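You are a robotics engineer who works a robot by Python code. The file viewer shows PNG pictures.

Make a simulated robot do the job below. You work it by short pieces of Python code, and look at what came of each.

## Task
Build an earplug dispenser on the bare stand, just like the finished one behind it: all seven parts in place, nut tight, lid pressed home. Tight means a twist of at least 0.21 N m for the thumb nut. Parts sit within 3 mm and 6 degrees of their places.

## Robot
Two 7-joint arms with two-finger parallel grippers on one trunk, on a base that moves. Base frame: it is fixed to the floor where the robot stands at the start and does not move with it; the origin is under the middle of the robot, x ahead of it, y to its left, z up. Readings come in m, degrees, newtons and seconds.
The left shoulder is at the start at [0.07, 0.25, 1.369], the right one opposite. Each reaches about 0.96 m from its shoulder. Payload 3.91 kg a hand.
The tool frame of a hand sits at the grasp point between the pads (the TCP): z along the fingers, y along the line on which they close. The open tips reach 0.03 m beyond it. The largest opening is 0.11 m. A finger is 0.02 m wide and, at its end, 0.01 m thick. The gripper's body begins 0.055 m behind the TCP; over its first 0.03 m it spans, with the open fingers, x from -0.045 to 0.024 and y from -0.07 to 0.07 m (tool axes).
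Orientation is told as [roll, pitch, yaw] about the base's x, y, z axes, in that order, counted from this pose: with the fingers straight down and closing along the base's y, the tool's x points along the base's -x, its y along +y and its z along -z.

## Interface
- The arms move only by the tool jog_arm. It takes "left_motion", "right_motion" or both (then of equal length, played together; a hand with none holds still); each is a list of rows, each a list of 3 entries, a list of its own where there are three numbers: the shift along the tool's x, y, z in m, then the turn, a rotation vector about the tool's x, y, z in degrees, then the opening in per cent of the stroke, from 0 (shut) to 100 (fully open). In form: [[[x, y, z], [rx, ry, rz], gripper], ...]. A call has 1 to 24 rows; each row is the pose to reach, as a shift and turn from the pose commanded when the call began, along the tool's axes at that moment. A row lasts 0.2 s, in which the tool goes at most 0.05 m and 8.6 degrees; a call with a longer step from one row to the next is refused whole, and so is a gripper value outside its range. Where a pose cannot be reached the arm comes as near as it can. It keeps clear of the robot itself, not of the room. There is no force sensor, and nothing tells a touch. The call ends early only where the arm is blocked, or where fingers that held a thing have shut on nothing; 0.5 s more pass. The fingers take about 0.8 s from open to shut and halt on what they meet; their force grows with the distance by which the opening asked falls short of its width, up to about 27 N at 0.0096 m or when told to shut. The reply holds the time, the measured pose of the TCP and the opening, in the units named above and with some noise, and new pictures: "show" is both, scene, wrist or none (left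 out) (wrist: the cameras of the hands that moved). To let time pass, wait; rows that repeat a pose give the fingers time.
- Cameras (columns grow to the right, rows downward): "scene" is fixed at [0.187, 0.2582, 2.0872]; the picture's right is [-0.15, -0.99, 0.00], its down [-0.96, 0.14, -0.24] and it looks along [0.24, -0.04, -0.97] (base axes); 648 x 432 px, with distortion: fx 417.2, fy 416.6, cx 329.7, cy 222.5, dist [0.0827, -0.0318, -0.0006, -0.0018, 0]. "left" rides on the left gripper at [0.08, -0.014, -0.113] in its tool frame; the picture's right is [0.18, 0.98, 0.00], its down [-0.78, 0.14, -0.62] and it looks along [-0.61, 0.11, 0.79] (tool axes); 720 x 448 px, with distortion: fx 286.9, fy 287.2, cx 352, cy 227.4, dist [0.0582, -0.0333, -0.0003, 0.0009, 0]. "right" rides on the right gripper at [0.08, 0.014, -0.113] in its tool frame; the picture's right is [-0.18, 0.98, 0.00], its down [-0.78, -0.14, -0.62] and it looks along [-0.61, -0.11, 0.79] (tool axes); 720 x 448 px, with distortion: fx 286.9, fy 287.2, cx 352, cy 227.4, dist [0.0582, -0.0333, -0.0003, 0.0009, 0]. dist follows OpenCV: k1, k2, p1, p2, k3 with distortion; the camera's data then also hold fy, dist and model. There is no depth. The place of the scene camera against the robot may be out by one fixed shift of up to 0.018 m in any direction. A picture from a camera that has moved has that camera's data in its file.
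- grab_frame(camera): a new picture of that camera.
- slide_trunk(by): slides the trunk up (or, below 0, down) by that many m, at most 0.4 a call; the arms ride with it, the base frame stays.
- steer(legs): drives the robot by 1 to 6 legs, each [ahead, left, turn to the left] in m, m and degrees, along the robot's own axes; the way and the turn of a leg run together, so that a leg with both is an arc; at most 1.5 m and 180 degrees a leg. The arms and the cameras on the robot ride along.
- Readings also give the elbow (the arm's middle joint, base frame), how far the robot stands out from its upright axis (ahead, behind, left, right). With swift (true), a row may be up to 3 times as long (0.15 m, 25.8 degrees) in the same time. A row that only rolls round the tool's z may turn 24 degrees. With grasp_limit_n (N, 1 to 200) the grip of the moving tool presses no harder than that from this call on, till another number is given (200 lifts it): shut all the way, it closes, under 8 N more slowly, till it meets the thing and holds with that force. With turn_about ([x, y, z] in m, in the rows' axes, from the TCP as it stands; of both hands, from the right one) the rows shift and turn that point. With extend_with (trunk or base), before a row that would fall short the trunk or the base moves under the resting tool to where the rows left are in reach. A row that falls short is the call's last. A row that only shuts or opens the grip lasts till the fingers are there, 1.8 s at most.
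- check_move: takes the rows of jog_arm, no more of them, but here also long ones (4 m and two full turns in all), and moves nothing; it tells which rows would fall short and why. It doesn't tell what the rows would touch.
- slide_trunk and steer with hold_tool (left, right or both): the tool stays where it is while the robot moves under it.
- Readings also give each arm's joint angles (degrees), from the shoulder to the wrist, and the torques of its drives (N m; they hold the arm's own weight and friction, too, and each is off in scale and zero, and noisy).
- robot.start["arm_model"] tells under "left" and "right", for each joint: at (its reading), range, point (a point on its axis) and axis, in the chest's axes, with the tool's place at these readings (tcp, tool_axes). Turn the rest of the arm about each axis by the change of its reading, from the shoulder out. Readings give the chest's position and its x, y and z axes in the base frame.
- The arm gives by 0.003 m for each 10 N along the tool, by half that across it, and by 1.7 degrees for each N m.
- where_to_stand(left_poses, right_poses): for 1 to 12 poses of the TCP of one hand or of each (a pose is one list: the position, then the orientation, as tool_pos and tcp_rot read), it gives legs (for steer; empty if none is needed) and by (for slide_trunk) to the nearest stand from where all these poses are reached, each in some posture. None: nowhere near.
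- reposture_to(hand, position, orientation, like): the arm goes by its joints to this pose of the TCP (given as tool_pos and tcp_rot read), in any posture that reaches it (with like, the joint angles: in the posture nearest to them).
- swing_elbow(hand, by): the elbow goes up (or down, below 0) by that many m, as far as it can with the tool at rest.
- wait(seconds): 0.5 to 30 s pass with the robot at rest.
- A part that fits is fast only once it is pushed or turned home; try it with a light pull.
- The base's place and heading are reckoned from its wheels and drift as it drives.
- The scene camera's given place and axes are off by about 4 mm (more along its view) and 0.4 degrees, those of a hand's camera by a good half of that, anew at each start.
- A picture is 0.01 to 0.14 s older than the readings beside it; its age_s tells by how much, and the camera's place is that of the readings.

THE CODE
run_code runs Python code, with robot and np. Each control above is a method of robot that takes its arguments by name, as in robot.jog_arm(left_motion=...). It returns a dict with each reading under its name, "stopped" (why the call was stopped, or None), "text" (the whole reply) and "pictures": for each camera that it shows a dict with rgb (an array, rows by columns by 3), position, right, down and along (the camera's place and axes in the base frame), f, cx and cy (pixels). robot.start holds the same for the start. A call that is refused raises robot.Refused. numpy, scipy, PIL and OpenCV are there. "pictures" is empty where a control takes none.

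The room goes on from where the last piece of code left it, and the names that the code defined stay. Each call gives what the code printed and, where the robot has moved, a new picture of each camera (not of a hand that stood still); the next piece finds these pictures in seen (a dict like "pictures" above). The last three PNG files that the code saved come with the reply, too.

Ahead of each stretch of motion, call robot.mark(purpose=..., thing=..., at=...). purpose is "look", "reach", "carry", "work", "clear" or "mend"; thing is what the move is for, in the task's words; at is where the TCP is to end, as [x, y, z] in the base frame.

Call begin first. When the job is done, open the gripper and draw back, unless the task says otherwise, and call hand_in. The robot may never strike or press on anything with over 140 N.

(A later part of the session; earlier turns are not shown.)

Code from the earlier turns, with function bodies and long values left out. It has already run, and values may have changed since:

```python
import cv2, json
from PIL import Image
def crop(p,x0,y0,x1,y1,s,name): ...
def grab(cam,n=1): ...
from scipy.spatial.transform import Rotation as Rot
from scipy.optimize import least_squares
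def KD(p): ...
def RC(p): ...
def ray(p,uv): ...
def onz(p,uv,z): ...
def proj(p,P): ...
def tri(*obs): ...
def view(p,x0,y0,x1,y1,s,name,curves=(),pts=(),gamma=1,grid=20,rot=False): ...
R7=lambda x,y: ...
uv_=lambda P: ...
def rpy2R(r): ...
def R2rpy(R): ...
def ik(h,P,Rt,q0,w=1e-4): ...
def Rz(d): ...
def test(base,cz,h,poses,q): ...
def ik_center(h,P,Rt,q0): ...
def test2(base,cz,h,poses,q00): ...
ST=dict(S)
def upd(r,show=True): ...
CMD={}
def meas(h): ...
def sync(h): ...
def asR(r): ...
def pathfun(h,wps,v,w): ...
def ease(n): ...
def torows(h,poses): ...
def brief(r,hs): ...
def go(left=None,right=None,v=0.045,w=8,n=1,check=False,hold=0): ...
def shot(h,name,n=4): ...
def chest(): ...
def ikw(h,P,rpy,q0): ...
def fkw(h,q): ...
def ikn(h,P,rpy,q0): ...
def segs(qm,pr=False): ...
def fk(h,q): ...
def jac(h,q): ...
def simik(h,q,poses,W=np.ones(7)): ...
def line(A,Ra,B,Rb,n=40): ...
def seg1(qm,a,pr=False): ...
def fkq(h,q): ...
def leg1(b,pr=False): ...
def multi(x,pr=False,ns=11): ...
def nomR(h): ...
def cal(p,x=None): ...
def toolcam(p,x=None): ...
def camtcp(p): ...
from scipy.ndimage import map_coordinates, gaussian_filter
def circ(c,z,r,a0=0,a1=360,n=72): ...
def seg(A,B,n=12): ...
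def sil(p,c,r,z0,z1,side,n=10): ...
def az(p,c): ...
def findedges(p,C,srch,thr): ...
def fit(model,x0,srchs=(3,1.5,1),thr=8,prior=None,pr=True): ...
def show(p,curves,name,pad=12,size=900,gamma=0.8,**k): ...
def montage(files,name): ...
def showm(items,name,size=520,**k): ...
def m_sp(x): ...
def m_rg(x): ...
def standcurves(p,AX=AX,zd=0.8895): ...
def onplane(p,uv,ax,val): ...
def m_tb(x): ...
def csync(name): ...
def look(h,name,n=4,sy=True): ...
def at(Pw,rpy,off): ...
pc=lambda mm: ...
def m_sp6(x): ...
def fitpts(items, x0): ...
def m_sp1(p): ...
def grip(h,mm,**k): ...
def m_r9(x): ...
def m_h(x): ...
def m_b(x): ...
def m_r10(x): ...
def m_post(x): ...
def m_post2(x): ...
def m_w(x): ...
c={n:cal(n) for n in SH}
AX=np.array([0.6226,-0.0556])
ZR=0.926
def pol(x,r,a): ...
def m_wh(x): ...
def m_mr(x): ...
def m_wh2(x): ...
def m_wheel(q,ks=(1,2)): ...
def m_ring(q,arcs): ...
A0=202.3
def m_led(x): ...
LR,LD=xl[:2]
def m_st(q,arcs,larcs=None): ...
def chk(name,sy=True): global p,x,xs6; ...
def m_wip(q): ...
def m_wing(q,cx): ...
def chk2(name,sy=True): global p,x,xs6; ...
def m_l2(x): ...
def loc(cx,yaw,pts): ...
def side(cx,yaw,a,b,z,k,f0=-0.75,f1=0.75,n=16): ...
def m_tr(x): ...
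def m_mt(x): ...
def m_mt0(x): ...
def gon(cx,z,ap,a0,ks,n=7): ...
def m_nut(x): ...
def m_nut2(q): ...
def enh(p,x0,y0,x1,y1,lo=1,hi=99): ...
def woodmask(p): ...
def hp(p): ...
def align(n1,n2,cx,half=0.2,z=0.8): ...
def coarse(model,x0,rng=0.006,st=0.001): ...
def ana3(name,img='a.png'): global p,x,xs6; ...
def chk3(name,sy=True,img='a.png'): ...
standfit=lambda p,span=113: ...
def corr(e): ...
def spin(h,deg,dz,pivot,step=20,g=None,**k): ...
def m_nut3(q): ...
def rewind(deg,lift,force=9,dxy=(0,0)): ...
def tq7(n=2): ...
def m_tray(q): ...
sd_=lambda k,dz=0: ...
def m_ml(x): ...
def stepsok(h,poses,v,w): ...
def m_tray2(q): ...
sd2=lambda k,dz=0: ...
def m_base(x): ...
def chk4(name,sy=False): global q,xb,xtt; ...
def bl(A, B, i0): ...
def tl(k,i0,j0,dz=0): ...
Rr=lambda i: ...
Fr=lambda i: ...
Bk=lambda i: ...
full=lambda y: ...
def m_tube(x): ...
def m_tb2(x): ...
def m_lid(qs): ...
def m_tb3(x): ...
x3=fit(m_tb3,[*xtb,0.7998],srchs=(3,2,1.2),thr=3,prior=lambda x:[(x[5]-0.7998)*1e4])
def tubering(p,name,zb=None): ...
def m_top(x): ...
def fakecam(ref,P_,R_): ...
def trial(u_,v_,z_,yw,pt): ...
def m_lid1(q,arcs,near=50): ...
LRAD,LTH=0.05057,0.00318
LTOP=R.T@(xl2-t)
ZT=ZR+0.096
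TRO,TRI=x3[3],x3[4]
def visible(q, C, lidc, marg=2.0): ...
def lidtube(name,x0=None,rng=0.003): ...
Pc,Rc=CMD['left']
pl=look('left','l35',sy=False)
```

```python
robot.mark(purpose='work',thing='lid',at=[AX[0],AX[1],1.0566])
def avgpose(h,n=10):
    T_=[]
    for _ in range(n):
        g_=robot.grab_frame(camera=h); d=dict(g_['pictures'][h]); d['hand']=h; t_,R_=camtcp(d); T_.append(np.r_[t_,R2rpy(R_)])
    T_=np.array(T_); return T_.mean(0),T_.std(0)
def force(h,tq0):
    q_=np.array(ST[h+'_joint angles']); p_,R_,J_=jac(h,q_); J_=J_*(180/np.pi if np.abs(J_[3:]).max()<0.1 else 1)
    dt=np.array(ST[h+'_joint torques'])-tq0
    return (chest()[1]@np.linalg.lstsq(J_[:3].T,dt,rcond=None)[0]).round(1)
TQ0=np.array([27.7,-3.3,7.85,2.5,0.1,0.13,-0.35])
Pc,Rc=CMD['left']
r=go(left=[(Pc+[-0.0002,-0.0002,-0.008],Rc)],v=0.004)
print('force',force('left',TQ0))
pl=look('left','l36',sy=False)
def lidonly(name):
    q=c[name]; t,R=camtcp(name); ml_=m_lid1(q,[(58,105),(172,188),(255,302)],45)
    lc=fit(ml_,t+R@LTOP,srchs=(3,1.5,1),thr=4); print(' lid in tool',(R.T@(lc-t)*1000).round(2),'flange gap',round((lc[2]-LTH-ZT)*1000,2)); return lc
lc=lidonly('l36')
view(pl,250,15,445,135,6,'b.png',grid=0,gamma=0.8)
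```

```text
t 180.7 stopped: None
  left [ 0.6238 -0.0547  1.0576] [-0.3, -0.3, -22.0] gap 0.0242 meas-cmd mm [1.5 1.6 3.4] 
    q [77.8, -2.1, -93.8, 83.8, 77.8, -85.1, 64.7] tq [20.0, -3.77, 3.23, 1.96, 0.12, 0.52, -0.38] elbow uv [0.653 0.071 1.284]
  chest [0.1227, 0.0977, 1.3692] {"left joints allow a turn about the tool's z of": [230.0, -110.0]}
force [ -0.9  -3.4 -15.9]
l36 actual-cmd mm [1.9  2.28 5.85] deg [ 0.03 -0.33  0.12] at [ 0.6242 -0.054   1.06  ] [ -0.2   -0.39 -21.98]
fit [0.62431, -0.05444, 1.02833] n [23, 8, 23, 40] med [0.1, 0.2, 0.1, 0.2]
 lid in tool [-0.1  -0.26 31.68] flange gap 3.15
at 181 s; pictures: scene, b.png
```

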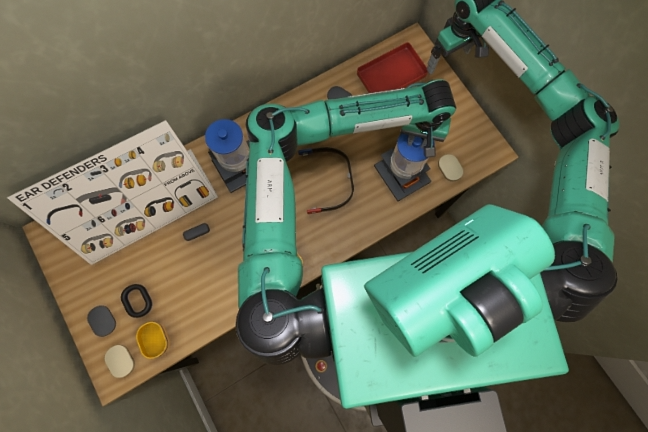

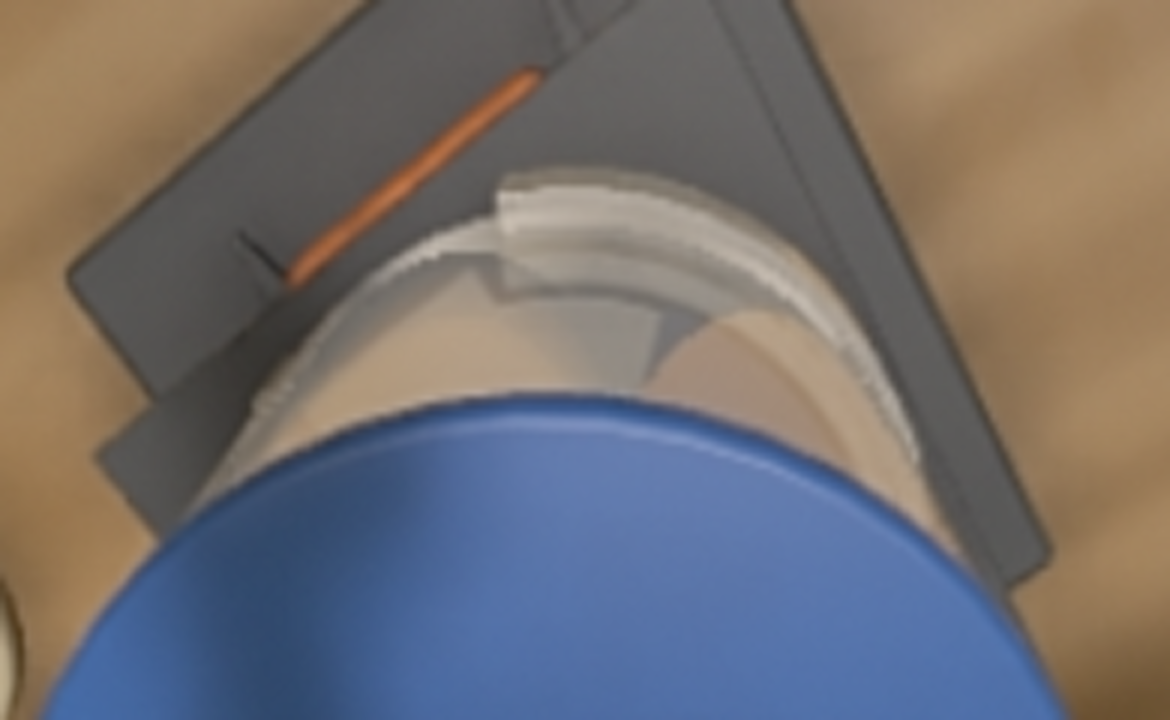

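```python
def relpose(n0,n1,dbg=False):
    a_,b_=c[n0],c[n1]
    def prep(q):
        g_=np.log(q['rgb'].astype(np.float32).mean(2)+8); h_=gaussian_filter(g_,0.8)-gaussian_filter(g_,4); return h_
    A_,B_=prep(a_),prep(b_)
    gy,gx=np.gradient(A_); G_=np.hypot(gx,gy)
    m_=np.zeros(A_.shape,np.uint8); m_[3:225,20:245]=1; m_[3:275,440:680]=1; m_[3:70,245:440]=1
    ys,xs=np.nonzero((G_>0.012)&(m_>0))
    Pw=np.array([onz(a_,(x_,y_),0.803) for x_,y_ in zip(xs,ys)])
    # stand features get their own heights
    inst=(xs>=245)&(xs<440); keep=~inst
    Pw=Pw[keep]; I0=A_[ys[keep],xs[keep]]
    t1,R1=camtcp(n1)
    def cam(x): return fakecam(n1,t1+x[:3],Rot.from_rotvec(x[3:6]).as_matrix()@R1)
    x=np.zeros(7); x[6]=1
    for sg in (2,1,0):
        Bs=gaussian_filter(B_,sg) if sg else B_; As=gaussian_filter(A_,sg) if sg else A_; I0=As[ys[keep],xs[keep]]
        s_=least_squares(lambda x:map_coordinates(Bs,proj(cam(x),Pw).T[::-1],order=3 if sg==0 else 1,mode='nearest')*x[6]-I0,x,x_scale=[1e-3]*3+[3e-3]*3+[.1],loss='soft_l1',f_scale=0.01,diff_step=None); x=s_.x
    print(n0,'->',n1,'pts',len(Pw),'rms',np.sqrt(np.mean(s_.fun**2)).round(4),'tcp',(t1+x[:3]).round(5).tolist(),R2rpy(Rot.from_rotvec(x[3:6]).as_matrix()@R1).round(2),'delta mm',((t1+x[:3]-camtcp(n0)[0])*1000).round(2))
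    return t1+x[:3]
for a_,b_ in (('l35','l33'),('l35','l34'),('l35','l36')): relpose(a_,b_); print('   reading',camtcp(b_)[0])
print(avgpose('left',6))
```

```text
l35 -> l33 pts 29985 rms 0.0295 tcp [0.62312, -0.06009, 1.104] [  0.12  -0.17 -21.96] delta mm [-0.32 -5.19 44.03]
   reading [ 0.6213 -0.0608  1.1044]
l35 -> l34 pts 29985 rms 0.0174 tcp [0.62313, -0.05585, 1.06983] [ -0.42   0.16 -21.95] delta mm [-0.31 -0.95  9.86]
   reading [ 0.6222 -0.0572  1.0712]
l35 -> l36 pts 29985 rms 0.0172 tcp [0.6232, -0.05449, 1.05841] [ -0.16  -0.38 -21.93] delta mm [-0.24  0.41 -1.56]
   reading [ 0.6242 -0.054   1.06  ]
(array([  0.6242,  -0.054 ,   1.06  ,  -0.2034,  -0.3922, -21.9815]), array([0., 0., 0., 0., 0., 0.]))
at 181 s; pictures: none, as the robot has not moved
```

```python
Pc,Rc=CMD['left']
r=go(left=[(Pc+[-0.0002,-0.0003,-0.008],Rc)],v=0.004,hold=1)
print('force',force('left',TQ0))
pl=look('left','l37',sy=False)
lc=lidonly('l37'); relpose('l35','l37'); relpose('l36','l37')
view(pl,240,15,445,255,4,'b.png',grid=0,gamma=0.8)
```

```text
t 181.6 stopped: None
  left [ 0.6238 -0.0547  1.0576] [-0.2, -0.5, -22.2] gap 0.0242 meas-cmd mm [ 1.7  1.9 11.4] 
    q [77.6, -2.2, -93.8, 83.3, 77.6, -85.0, 64.4] tq [11.15, -1.82, -4.63, -0.8, -0.15, 1.05, -0.29] elbow uv [0.653 0.071 1.283]
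  chest [0.1201, 0.0994, 1.3687] {"left joints allow a turn about the tool's z of": [230.0, -110.0]}
force [  2.3  -5.9 -38.6]
l37 actual-cmd mm [ 0.45  1.04 12.72] deg [-0.01 -0.51  0.08] at [ 0.6225 -0.0555  1.0589] [ -0.17  -0.58 -22.02]
fit [0.62274, -0.05598, 1.02723] n [23, 8, 23, 40] med [0.1, 0.25, 0.1, 0.2]
 lid in tool [-0.07 -0.25 31.65] flange gap 2.05
l35 -> l37 pts 29985 rms 0.0183 tcp [0.62313, -0.05449, 1.05837] [ -0.14  -0.54 -21.92] delta mm [-0.3   0.41 -1.6 ]
l36 -> l37 pts 29628 rms 0.015 tcp [0.62407, -0.05402, 1.05997] [ -0.18  -0.55 -21.97] delta mm [-0.09 -0.04 -0.03]
at 182 s; pictures: scene, b.png
```

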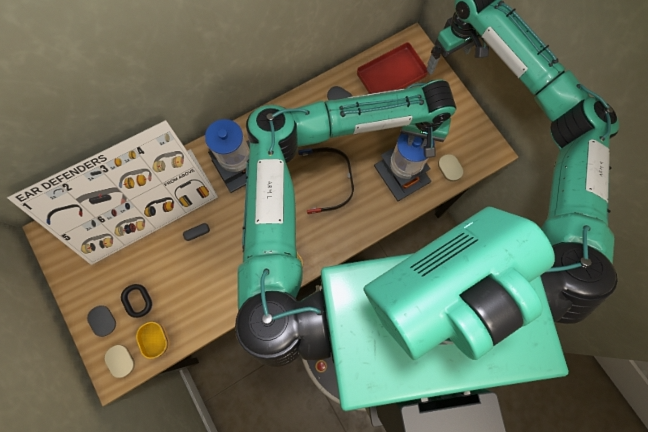

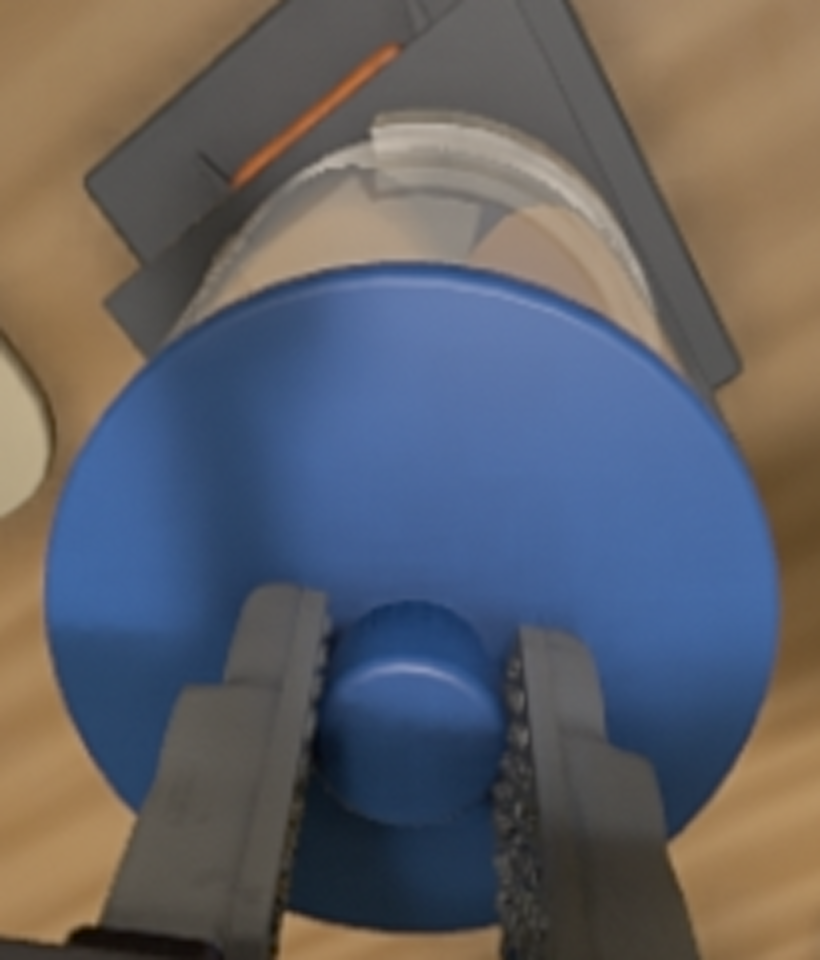

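```python
its=[]
for k in ('l3','l4','l5'):
    q=c[k]
    def m_(x,q=q,k=k):
        a=az(q,x); lo=130 if k=='l3' else 85
        return [(q,circ(x,x[2],LRAD,a+lo,a+360-lo,70)),(q,circ(x,x[2]-x[3],LRAD,a-60,a+60,50))]
    x_=fit(m_,coarse(m_,[0.350,0.671,0.812,0.0045],0.003,0.0005),srchs=(2.5,1.5,1),thr=6); its+=m_(x_)
showm(its,'a.png',size=560)
MAX=np.array([0.726,0.461,1.02]); fs=[]
for k in c:
    q=c[k]; Q_=(MAX-np.array(q['position']))@RC(q).T
    if Q_[2]>0 and abs(Q_[0]/Q_[2])<1.4 and k[0]!='s':
        w_=proj(q,MAX)[0]
        if 0<w_[0]<720 and 0<w_[1]<448: print(k,w_.round(0),np.linalg.norm(Q_).round(3),np.round(q['position'],3))
for i,k in enumerate(['l0','l1','r26','r29']):
    q=c[k]; w_=proj(q,MAX-[0,0,0.04])[0]
    view(q,w_[0]-60,w_[1]-65,w_[0]+60,w_[1]+65,4,f'_m{i}.bmp',gamma=0.7); fs.append(f'_m{i}.bmp')
montage(fs,'b.png')
```

```text
fit [0.34925, 0.66971, 0.81192, 0.00425] n [70, 42] med [0.05, 0.08]
fit [0.34996, 0.6697, 0.81018, 0.00766] n [70, 24] med [0.08, 0.15]
fit [0.35028, 0.67156, 0.81143, 0.00529] n [70, 44] med [0.1, 0.11]
l2 [309. 339.] 0.305 [0.462 0.32  0.961]
l0 [583. 262.] 0.337 [0.579 0.224 1.21 ]
l1 [561. 107.] 0.237 [0.697 0.323 1.21 ]
r26 [686. 346.] 0.686 [ 0.401 -0.129  0.888]
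r27 [715. 351.] 0.657 [ 0.442 -0.115  0.881]
r29 [685. 331.] 0.684 [ 0.403 -0.131  0.908]
at 182 s; pictures: a.png, b.png
```

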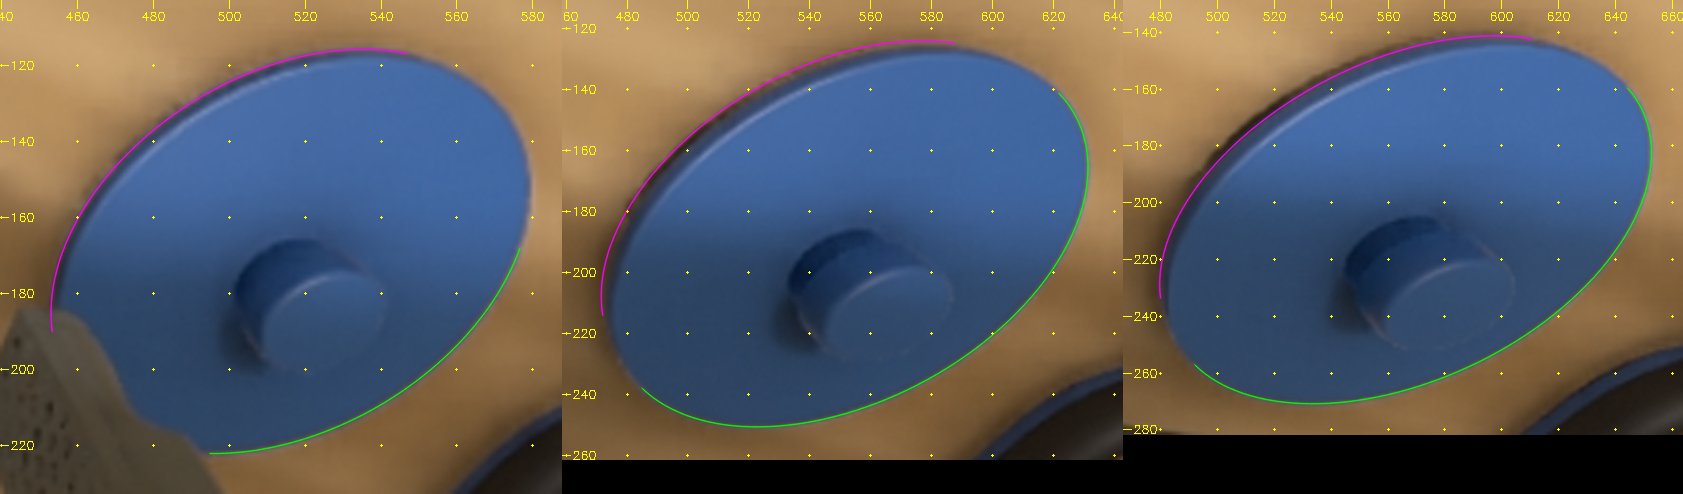

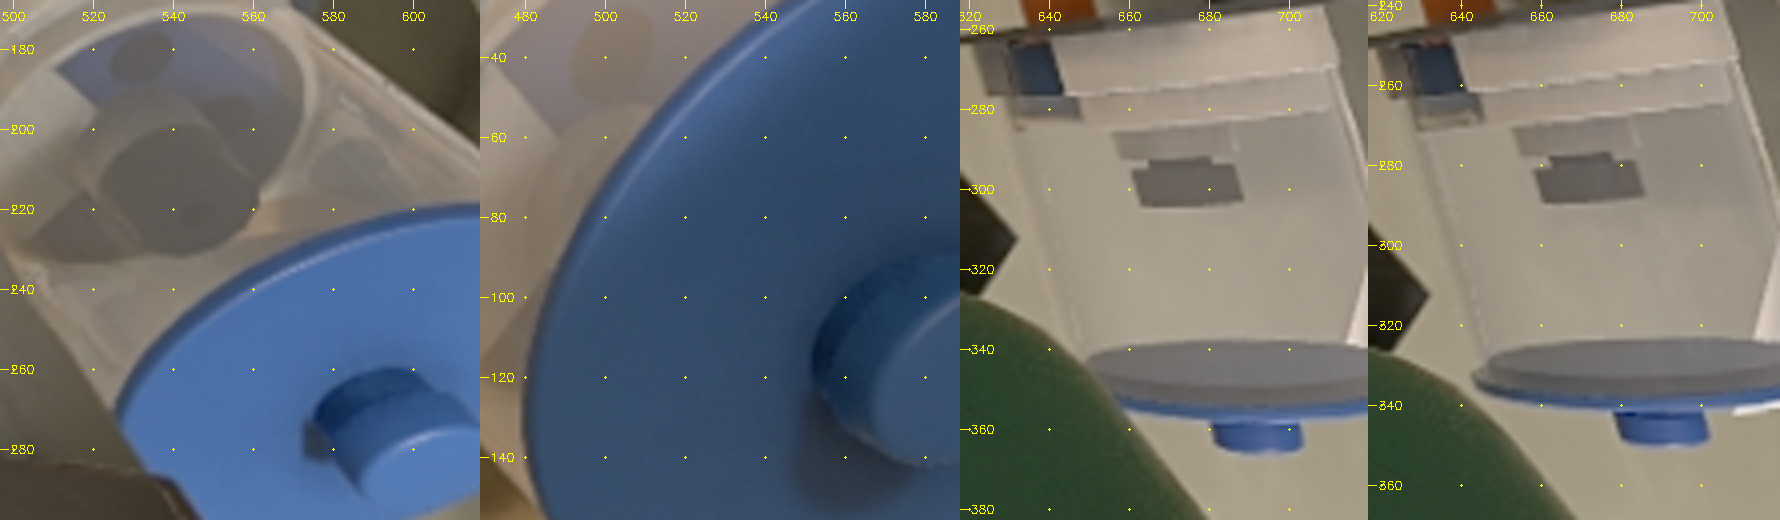

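```python
its=[]
for k in ('r26','r29'):
    q=c[k]; a=az(q,MAX)
    def m_(x,q=q,a=a):
        return [(q,circ(MAX,x[0],LR,a-30,a+35,30)),(q,circ(MAX,x[1],0.0458,a-30,a+35,30)),(q,circ(MAX,x[2],LRAD,a-30,a+30,30)),(q,circ(MAX,x[3],LRAD,a-35,a-10,12)),(q,circ(MAX,x[3],LRAD,a+18,a+35,8)),(q,circ(MAX,x[4],0.0125,a-45,a+45,12)),(q,circ(MAX,x[5],0.0465,a+150,a+210,20))]
    x_=fit(m_,[0.912,0.926,1.022,1.027,1.047,1.015],srchs=(2.5,1.5,1),thr=3); its+=m_(x_); print(k,'rel. to ledge mm',((x_-x_[0])*1000).round(1))
showm(its,'a.png',size=700)
its=[]
for k in ('l0','l1'):
    q=c[k]
    view(q,430,0,720,360,2.5,f'_m{k}.bmp',gamma=0.7)
montage(['_ml0.bmp','_ml1.bmp'],'b.png')
```

```text
fit [0.91229, 0.92615, 1.02632, 1.02611, 1.04594, 1.01652] n [30, 22, 28, 12, 8, 12, 20] med [0.25, 0.13, 0.37, 0.25, 0.1, 0.21, 0.1]
r26 rel. to ledge mm [  0.   13.9 114.  113.8 133.6 104.2]
fit [0.91113, 0.92482, 1.02547, 1.02518, 1.04476, 1.01535] n [29, 27, 30, 12, 8, 12, 20] med [0.3, 0.17, 0.28, 0.2, 0.2, 0.1, 0.2]
r29 rel. to ledge mm [  0.   13.7 114.3 114.  133.6 104.2]
at 182 s; pictures: a.png, b.png
```

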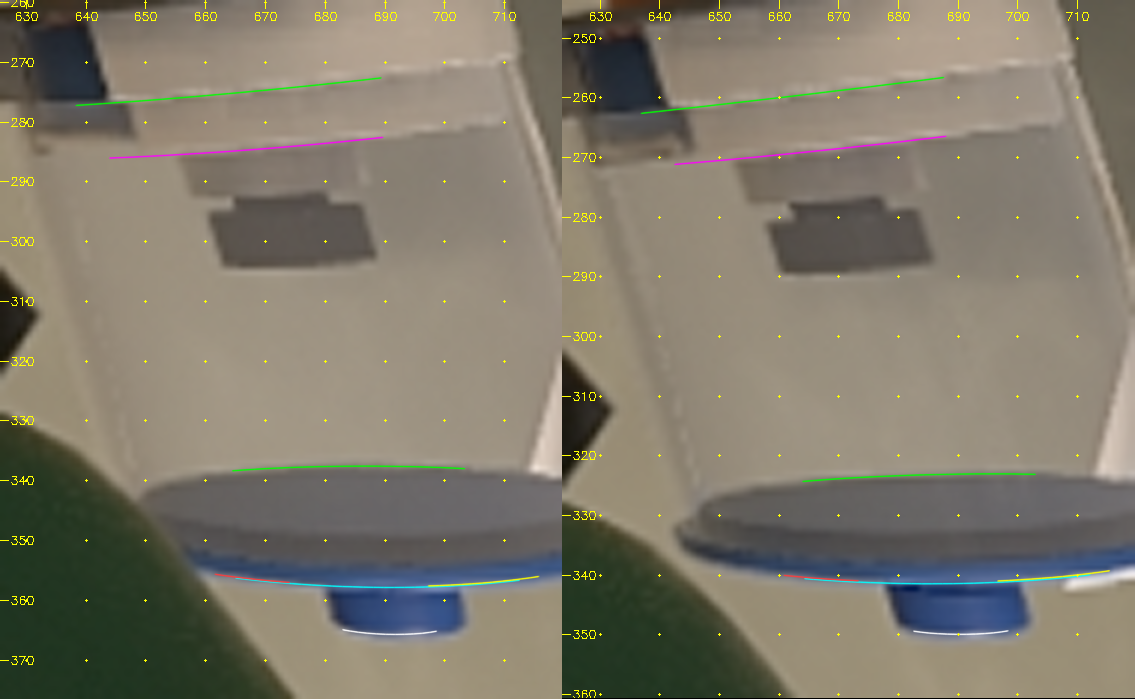

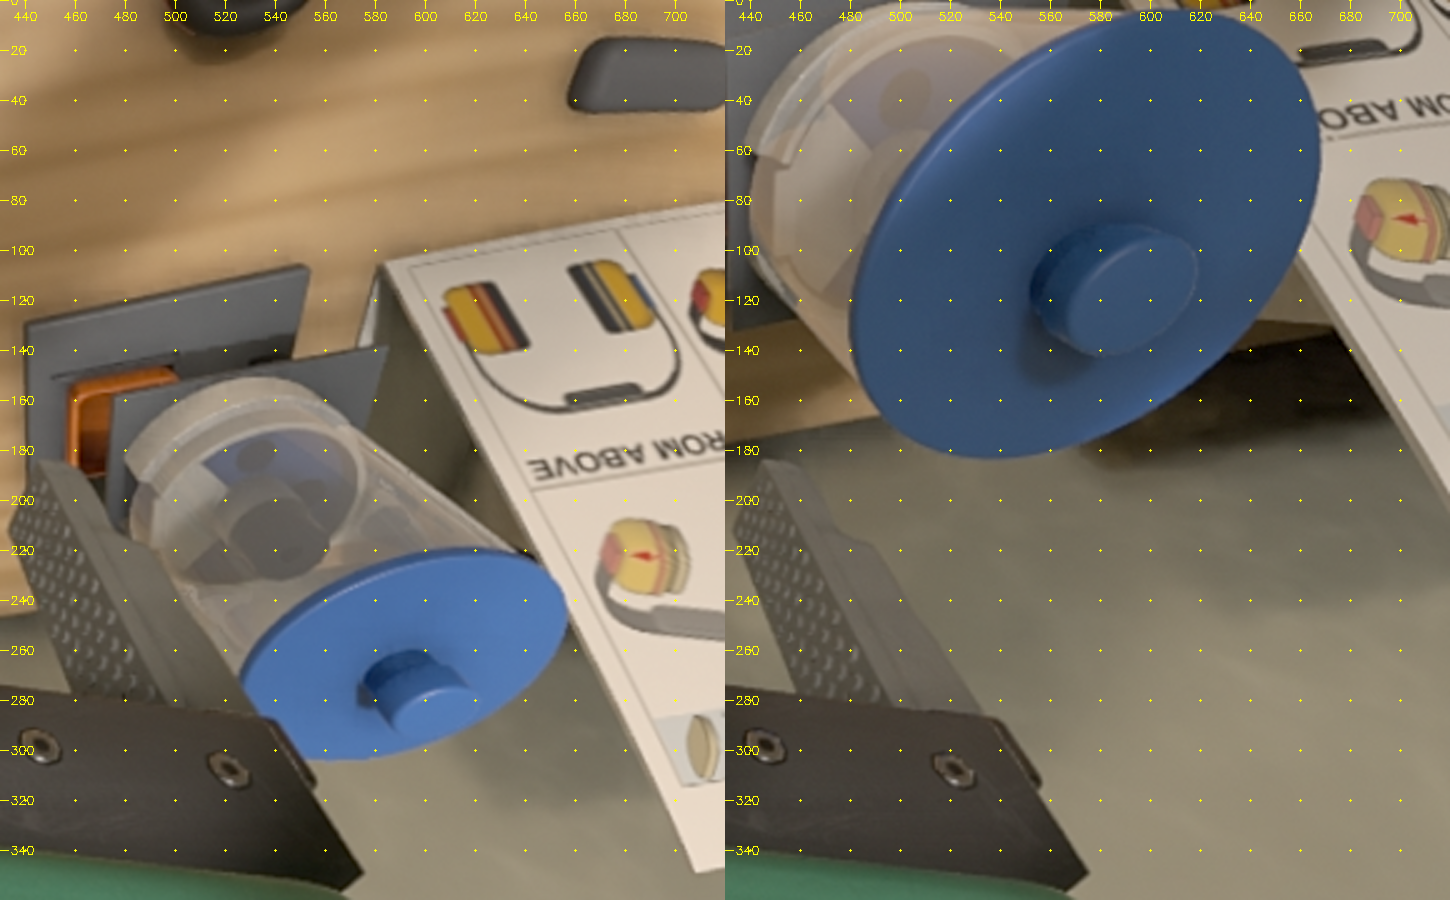

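```python
Pc,Rc=CMD['left']
r=go(left=[(Pc+[0,0.0003,0.0165],Rc)],v=0.008)
print('force',force('left',TQ0))
pl=look('left','l38',sy=False)
lc=lidonly('l38'); relpose('l36','l38')
fs=[]
for i,k in enumerate(['l35','l36','l38']):
    view(c[k],280,35,410,110,4.5,f'_m{i}.bmp',grid=0,gamma=0.8); fs.append(f'_m{i}.bmp')
montage(fs,'b.png')
```

```text
t 182.7 stopped: None
  left [ 0.6238 -0.0537  1.0599] [0.0, -0.1, -22.1] gap 0.0243 meas-cmd mm [ 1.7  2.6 -2.8] 
    q [77.9, -2.0, -93.5, 84.0, 77.8, -85.6, 64.8] tq [29.03, -3.71, 7.69, 2.87, 0.01, 0.13, -0.35] elbow uv [0.654 0.07  1.287]
  chest [0.125, 0.0961, 1.3689] {"left joints allow a turn about the tool's z of": [230.0, -110.0]}
force [-0.4  0.4  1.9]
l38 actual-cmd mm [ 1.69  1.96 -2.81] deg [ 0.33 -0.13  0.03] at [ 0.6237 -0.0543  1.0598] [  0.    -0.1  -22.07]
fit [0.62381, -0.05458, 1.02807] n [23, 8, 23, 38] med [0.1, 0.05, 0.01, 0.1]
 lid in tool [-0.11 -0.24 31.77] flange gap 2.89
l36 -> l38 pts 29628 rms 0.0163 tcp [0.62476, -0.05414, 1.0616] [ -0.03  -0.19 -21.98] delta mm [ 0.6  -0.17  1.59]
at 183 s; pictures: scene, b.png
```

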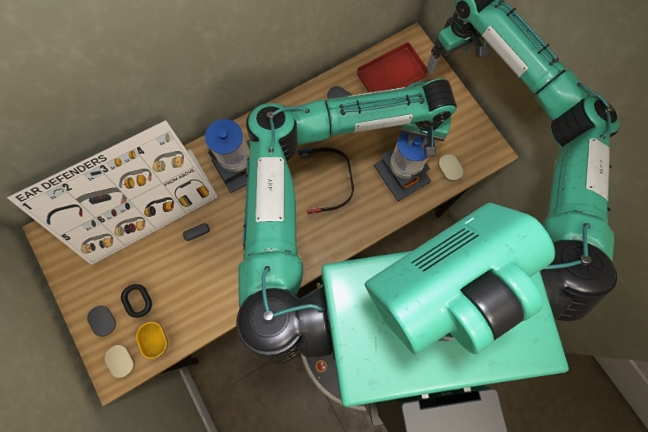

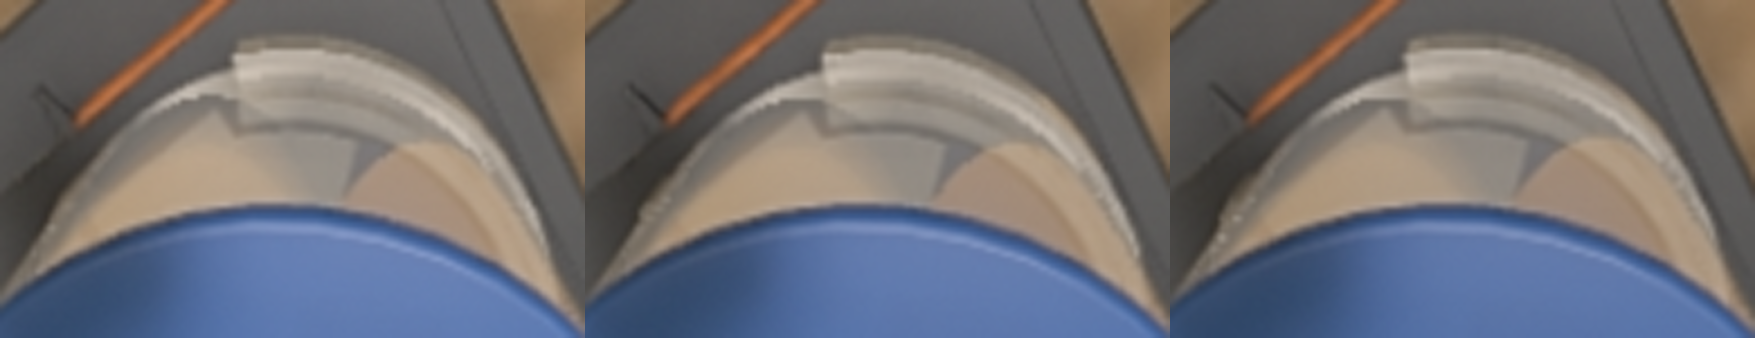

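```python
s0_=look('scene','s38',n=8)
Pc,Rc=CMD['left']
r=go(left=[(Pc+[-0.0002,0,0.004],Rc)],v=0.004)
print('force',force('left',TQ0))
pl=look('left','l39',sy=False,n=8)
s1_=look('scene','s39',n=8)
lc=lidonly('l39'); relpose('l36','l39')
fs=[]
for i,k in enumerate(['l36','l39']):
    view(c[k],280,35,410,110,6.5,f'_m{i}.bmp',grid=0,gamma=0.8); fs.append(f'_m{i}.bmp')
montage(fs,'b.png')
fs=[]
for i,k in enumerate(['s38','s39']):
    view(c[k],375,120,445,200,10,f'_m{i}.bmp',grid=0,gamma=0.8); fs.append(f'_m{i}.bmp')
montage(fs,'a.png')
```

```text
t 183.3 stopped: None
  left [ 0.6234 -0.054   1.0645] [0.0, -0.2, -22.0] gap 0.0243 meas-cmd mm [ 1.5  2.3 -2.2] 
    q [78.1, -2.0, -93.2, 84.3, 78.0, -85.9, 65.0] tq [28.82, -3.45, 8.51, 2.23, 0.31, -0.18, -0.35] elbow uv [0.655 0.074 1.285]
  chest [0.1249, 0.0961, 1.3691] {"left joints allow a turn about the tool's z of": [230.0, -110.0]}
force [0.3 0.2 2.1]
l39 actual-cmd mm [ 0.77  1.18 -2.82] deg [ 0.31 -0.26  0.08] at [ 0.6226 -0.0551  1.0638] [  0.03  -0.23 -22.03]
fit [0.62274, -0.05535, 1.03213] n [23, 8, 23, 39] med [0.1, 0.05, 0.09, 0.11]
 lid in tool [-0.09 -0.23 31.7 ] flange gap 6.95
l36 -> l39 pts 29628 rms 0.0185 tcp [0.62425, -0.05372, 1.06577] [ -0.01  -0.21 -21.96] delta mm [0.09 0.25 5.77]
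at 183 s; pictures: scene, left, b.png, a.png
```

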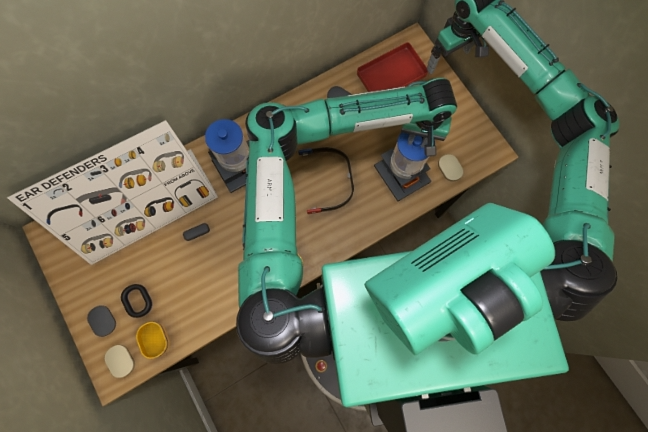

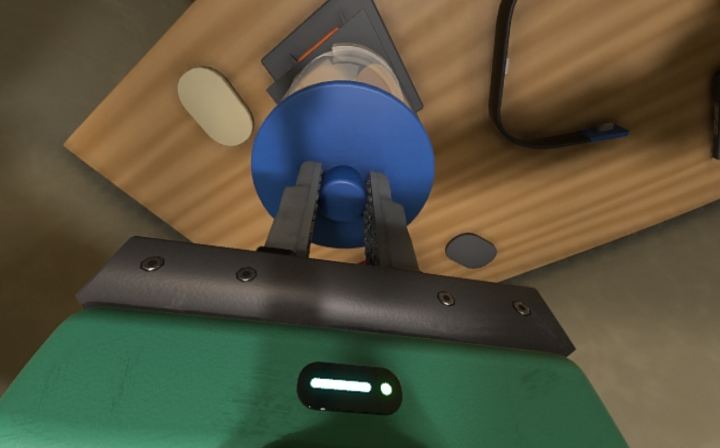

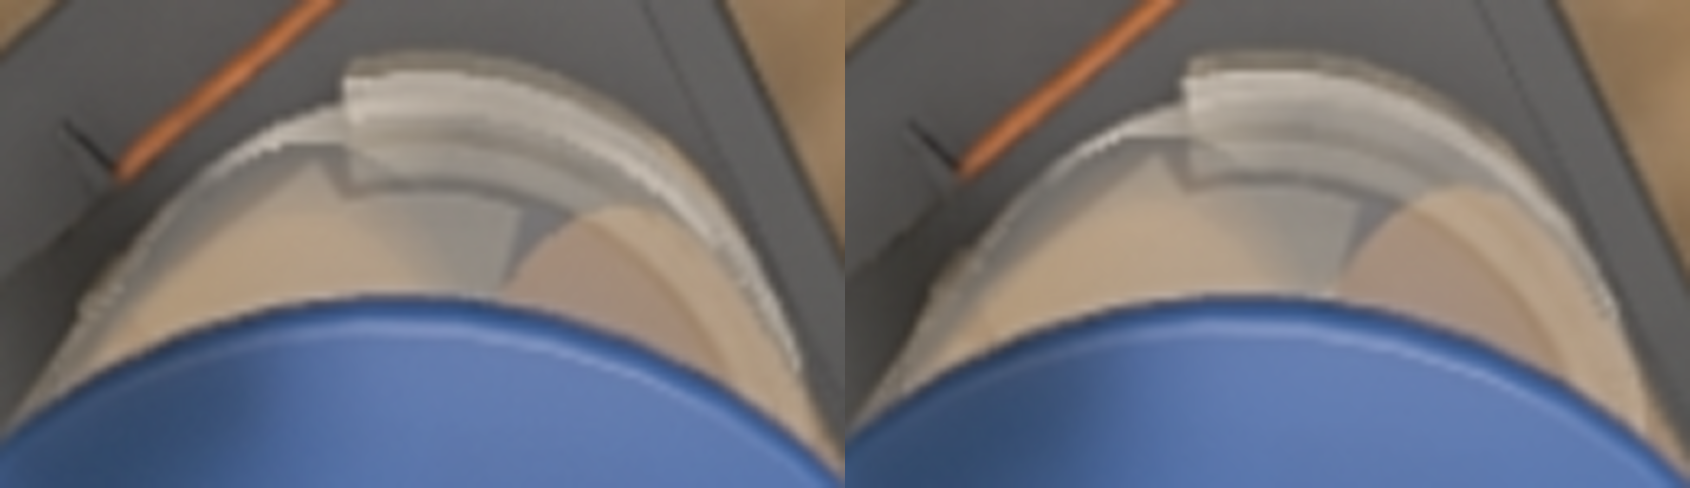

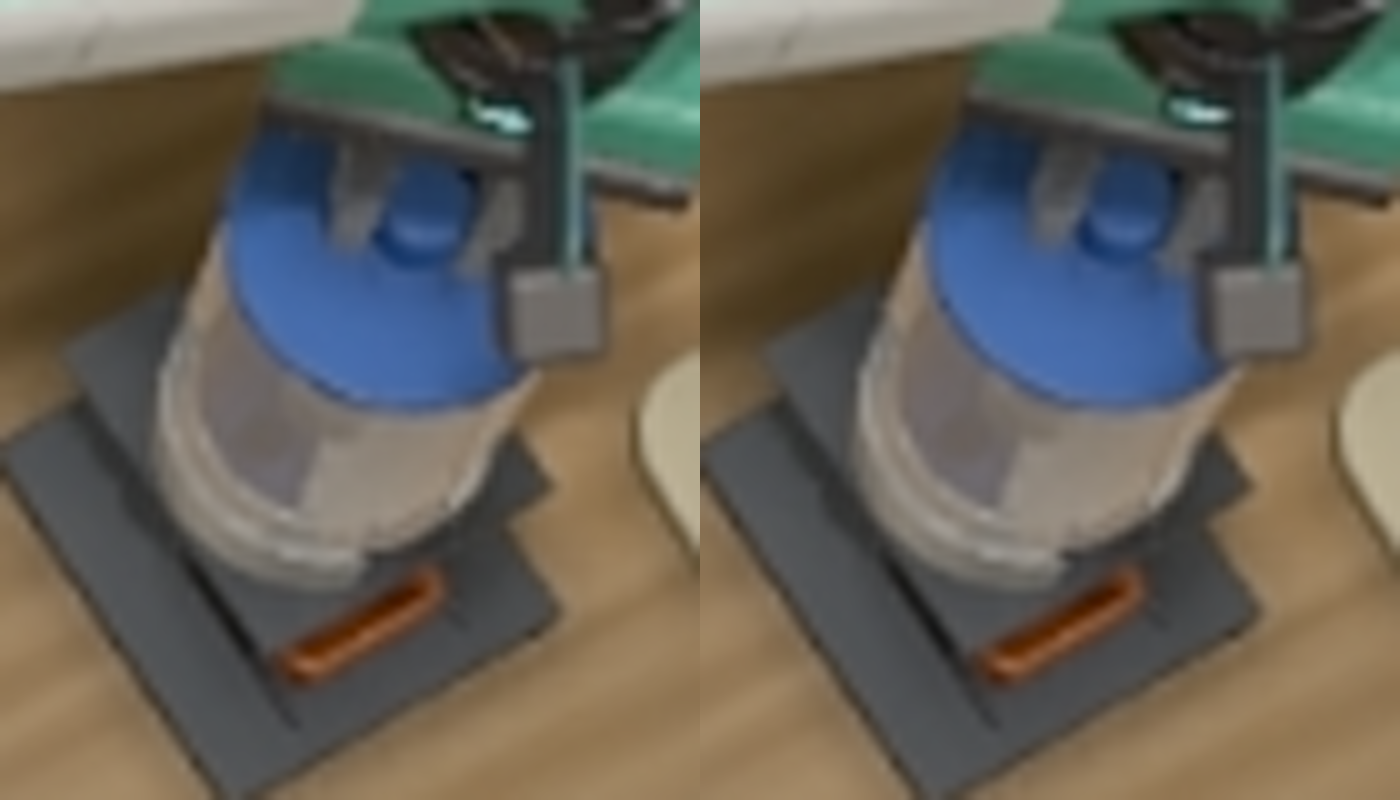

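```python
fs=[]
for i,k in enumerate(['l34','l36','l39']):
    q=c[k]; t,R=camtcp(k); lc=t+R@np.array([-0.0001,-0.00024,0.0317]); a=az(q,lc)
    lift={'l34':0.0114,'l36':0,'l39':0.0058}[k]
    C1=circ(lc,lc[2]-0.004-lift,TRO,a-60,a-20,20); C2=circ(lc,lc[2]-0.004-lift,TRO,a+15,a+60,20)
    view(q,290,62,400,108,14,f'_m{i}.bmp',curves=[C1,C2],grid=0,gamma=1); fs.append(np.array(Image.open(f'_m{i}.bmp')))
    prof=[]
    for dz in np.arange(0,0.02,0.0015):
        w_=proj(q,circ(lc,lc[2]-0.004-dz,TRO,a-24,a-10,20)); prof.append([map_coordinates(q['rgb'][...,j].astype(float),w_.T[::-1],order=1).mean() for j in range(3)])
    prof=np.array(prof); print(k,'R-B',(prof[:,0]-prof[:,2]).round(0),'R',prof[:,0].round(0))
Image.fromarray(np.vstack(fs)).resize((1100,1380)).save('a.png')
d_=(c['s39']['rgb'].astype(float)-c['s38']['rgb'].astype(float))[120:200,375:445]
Image.fromarray(np.clip(128+4*d_,0,255).astype(np.uint8)).resize((700,800),Image.BICUBIC).save('b.png')
```

```text
l34 R-B [-24. -16. -11.  -8.  -7.  -6.  -5.  -3.   1.   6.  13.  21.  29.  35.] R [ 81.  93.  98.  99.  99.  99. 100. 100. 102. 106. 113. 124. 134. 140.]
l36 R-B [ 3. 20. 32. 39. 42. 43. 44. 44. 45. 45. 45. 46. 46. 47.] R [105. 128. 139. 143. 143. 144. 144. 144. 144. 144. 144. 145. 145. 146.]
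l39 R-B [ 3. 21. 32. 39. 43. 44. 45. 45. 45. 46. 46. 46. 47. 47.] R [108. 131. 142. 145. 146. 146. 147. 147. 147. 147. 148. 148. 148. 149.]
at 183 s; pictures: a.png, b.png
```

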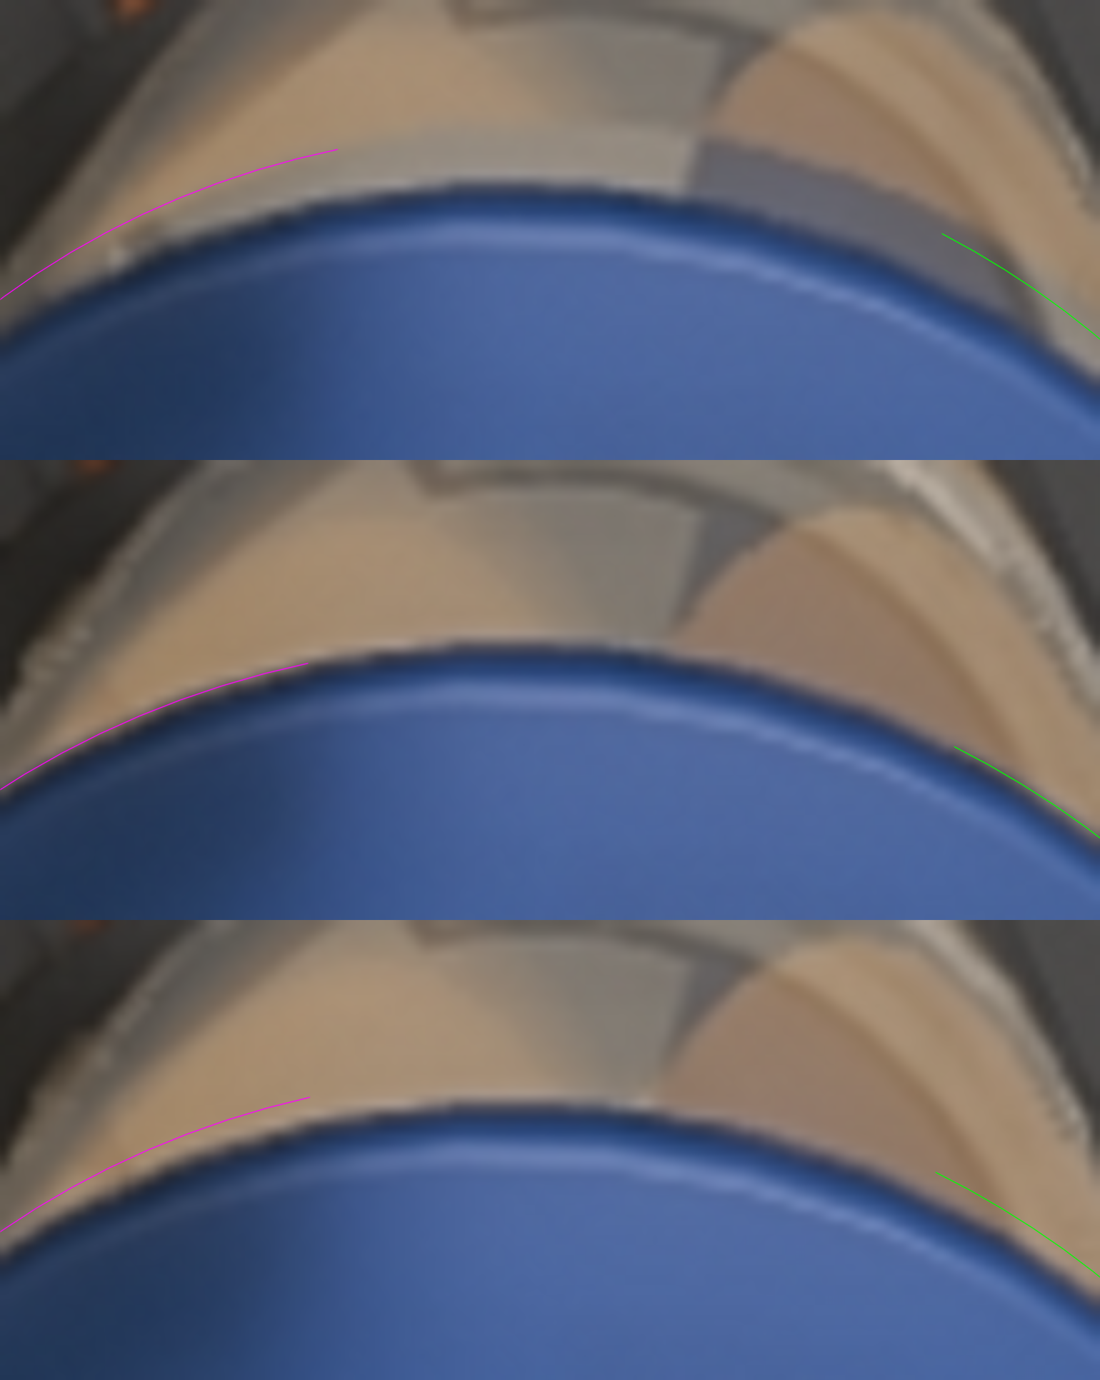

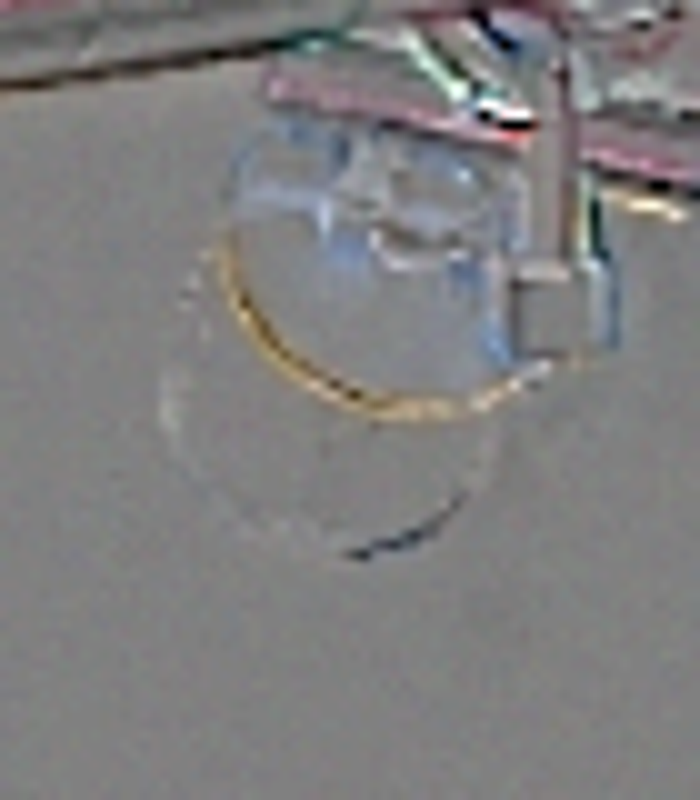

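```python
Pc,Rc=CMD['left']
r=go(left=[(Pc+[0,-0.0001,-0.0105],Rc)],v=0.004)
print('force',force('left',TQ0))
pl=look('left','l40',sy=False)
lc=lidonly('l40'); relpose('l36','l40')
fs=[]
for i,k in enumerate(['l36','l40']):
    view(c[k],280,35,410,110,6.5,f'_m{i}.bmp',grid=0,gamma=0.8); fs.append(f'_m{i}.bmp')
montage(fs,'b.png')
maskL=np.zeros((448,720),np.uint8)
cv2.fillPoly(maskL,[np.array([(0,420),(78,298),(133,236),(235,245),(265,183),(283,158),(305,160),(290,255),(385,268),(380,175),(405,175),(442,273),(538,288),(578,355),(622,448),(0,448)])],1)
maskL=cv2.dilate(maskL,np.ones((9,9),np.uint8))
C_=np.vstack([circ(AX,z_,0.052,n=24) for z_ in (1.026,0.97,0.91,0.83)]); res=[]
for x_ in np.arange(0.44,0.62,0.03):
  for y_ in (0.06,0.09,0.12,0.15):
    for yw in (-22,-35):
      for pt in (0,-10,-20,-30):
        P_=np.array([x_,y_,1.10]); d=fakecam('l40',P_,rpy2R([0,pt,yw]))
        Q_=(C_-d['position'])@RC(d).T
        if Q_[:,2].min()<0.05 or np.abs(Q_[:,0]/Q_[:,2]).max()>1.45 or np.linalg.norm(P_[:2]-AX)<0.17: continue
        w_=proj(d,C_); ok=(w_[:,0]>3)&(w_[:,0]<716)&(w_[:,1]>3)&(w_[:,1]<444)
        vis=(1-maskL[w_[ok,1].astype(int),w_[ok,0].astype(int)]).sum()/len(C_)
        if vis>0.93: res.append((round(x_,2),y_,yw,pt,round(vis,2),w_.mean(0).round(0)))
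for x_ in res: print(*x_)
```

```text
t 184.4 stopped: None
  left [ 0.6235 -0.0551  1.0594] [-0.2, -0.4, -22.1] gap 0.0242 meas-cmd mm [1.6 1.3 3.2] 
    q [77.5, -2.0, -93.5, 83.9, 77.4, -85.4, 64.7] tq [21.33, -3.8, 3.3, 2.63, 0.17, 0.42, -0.16] elbow uv [0.653 0.07  1.282]
  chest [0.1232, 0.0975, 1.369] {"left joints allow a turn about the tool's z of": [230.0, -110.0]}
force [ -2.1  -1.8 -13. ]
l40 actual-cmd mm [2.05 1.22 3.25] deg [ 0.11 -0.41  0.03] at [ 0.6239 -0.0551  1.0594] [ -0.09  -0.44 -22.07]
fit [0.6241, -0.05556, 1.02777] n [23, 8, 23, 39] med [0.1, 0.19, 0.1, 0.21]
 lid in tool [-0.1  -0.27 31.63] flange gap 2.59
l36 -> l40 pts 29628 rms 0.0127 tcp [0.62422, -0.05377, 1.05996] [ -0.14  -0.37 -22.  ] delta mm [ 0.06  0.2  -0.04]
0.5 0.15 -22 -30 0.97 [219. 141.]
0.53 0.12 -22 -30 0.96 [225. 121.]
0.53 0.15 -22 -30 1.0 [202. 123.]
0.56 0.12 -22 -20 1.0 [207. 137.]
0.56 0.15 -22 -20 1.0 [183. 141.]
0.56 0.15 -35 -30 0.96 [226. 131.]
0.59 0.12 -22 -10 0.94 [188. 148.]
0.59 0.12 -22 -20 0.97 [187. 113.]
0.59 0.15 -22 -10 0.94 [162. 153.]
0.59 0.15 -22 -20 1.0 [161. 117.]
0.59 0.15 -35 -20 0.97 [203. 150.]
0.59 0.15 -35 -30 0.96 [203. 113.]
at 184 s; pictures: scene, left, b.png
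```

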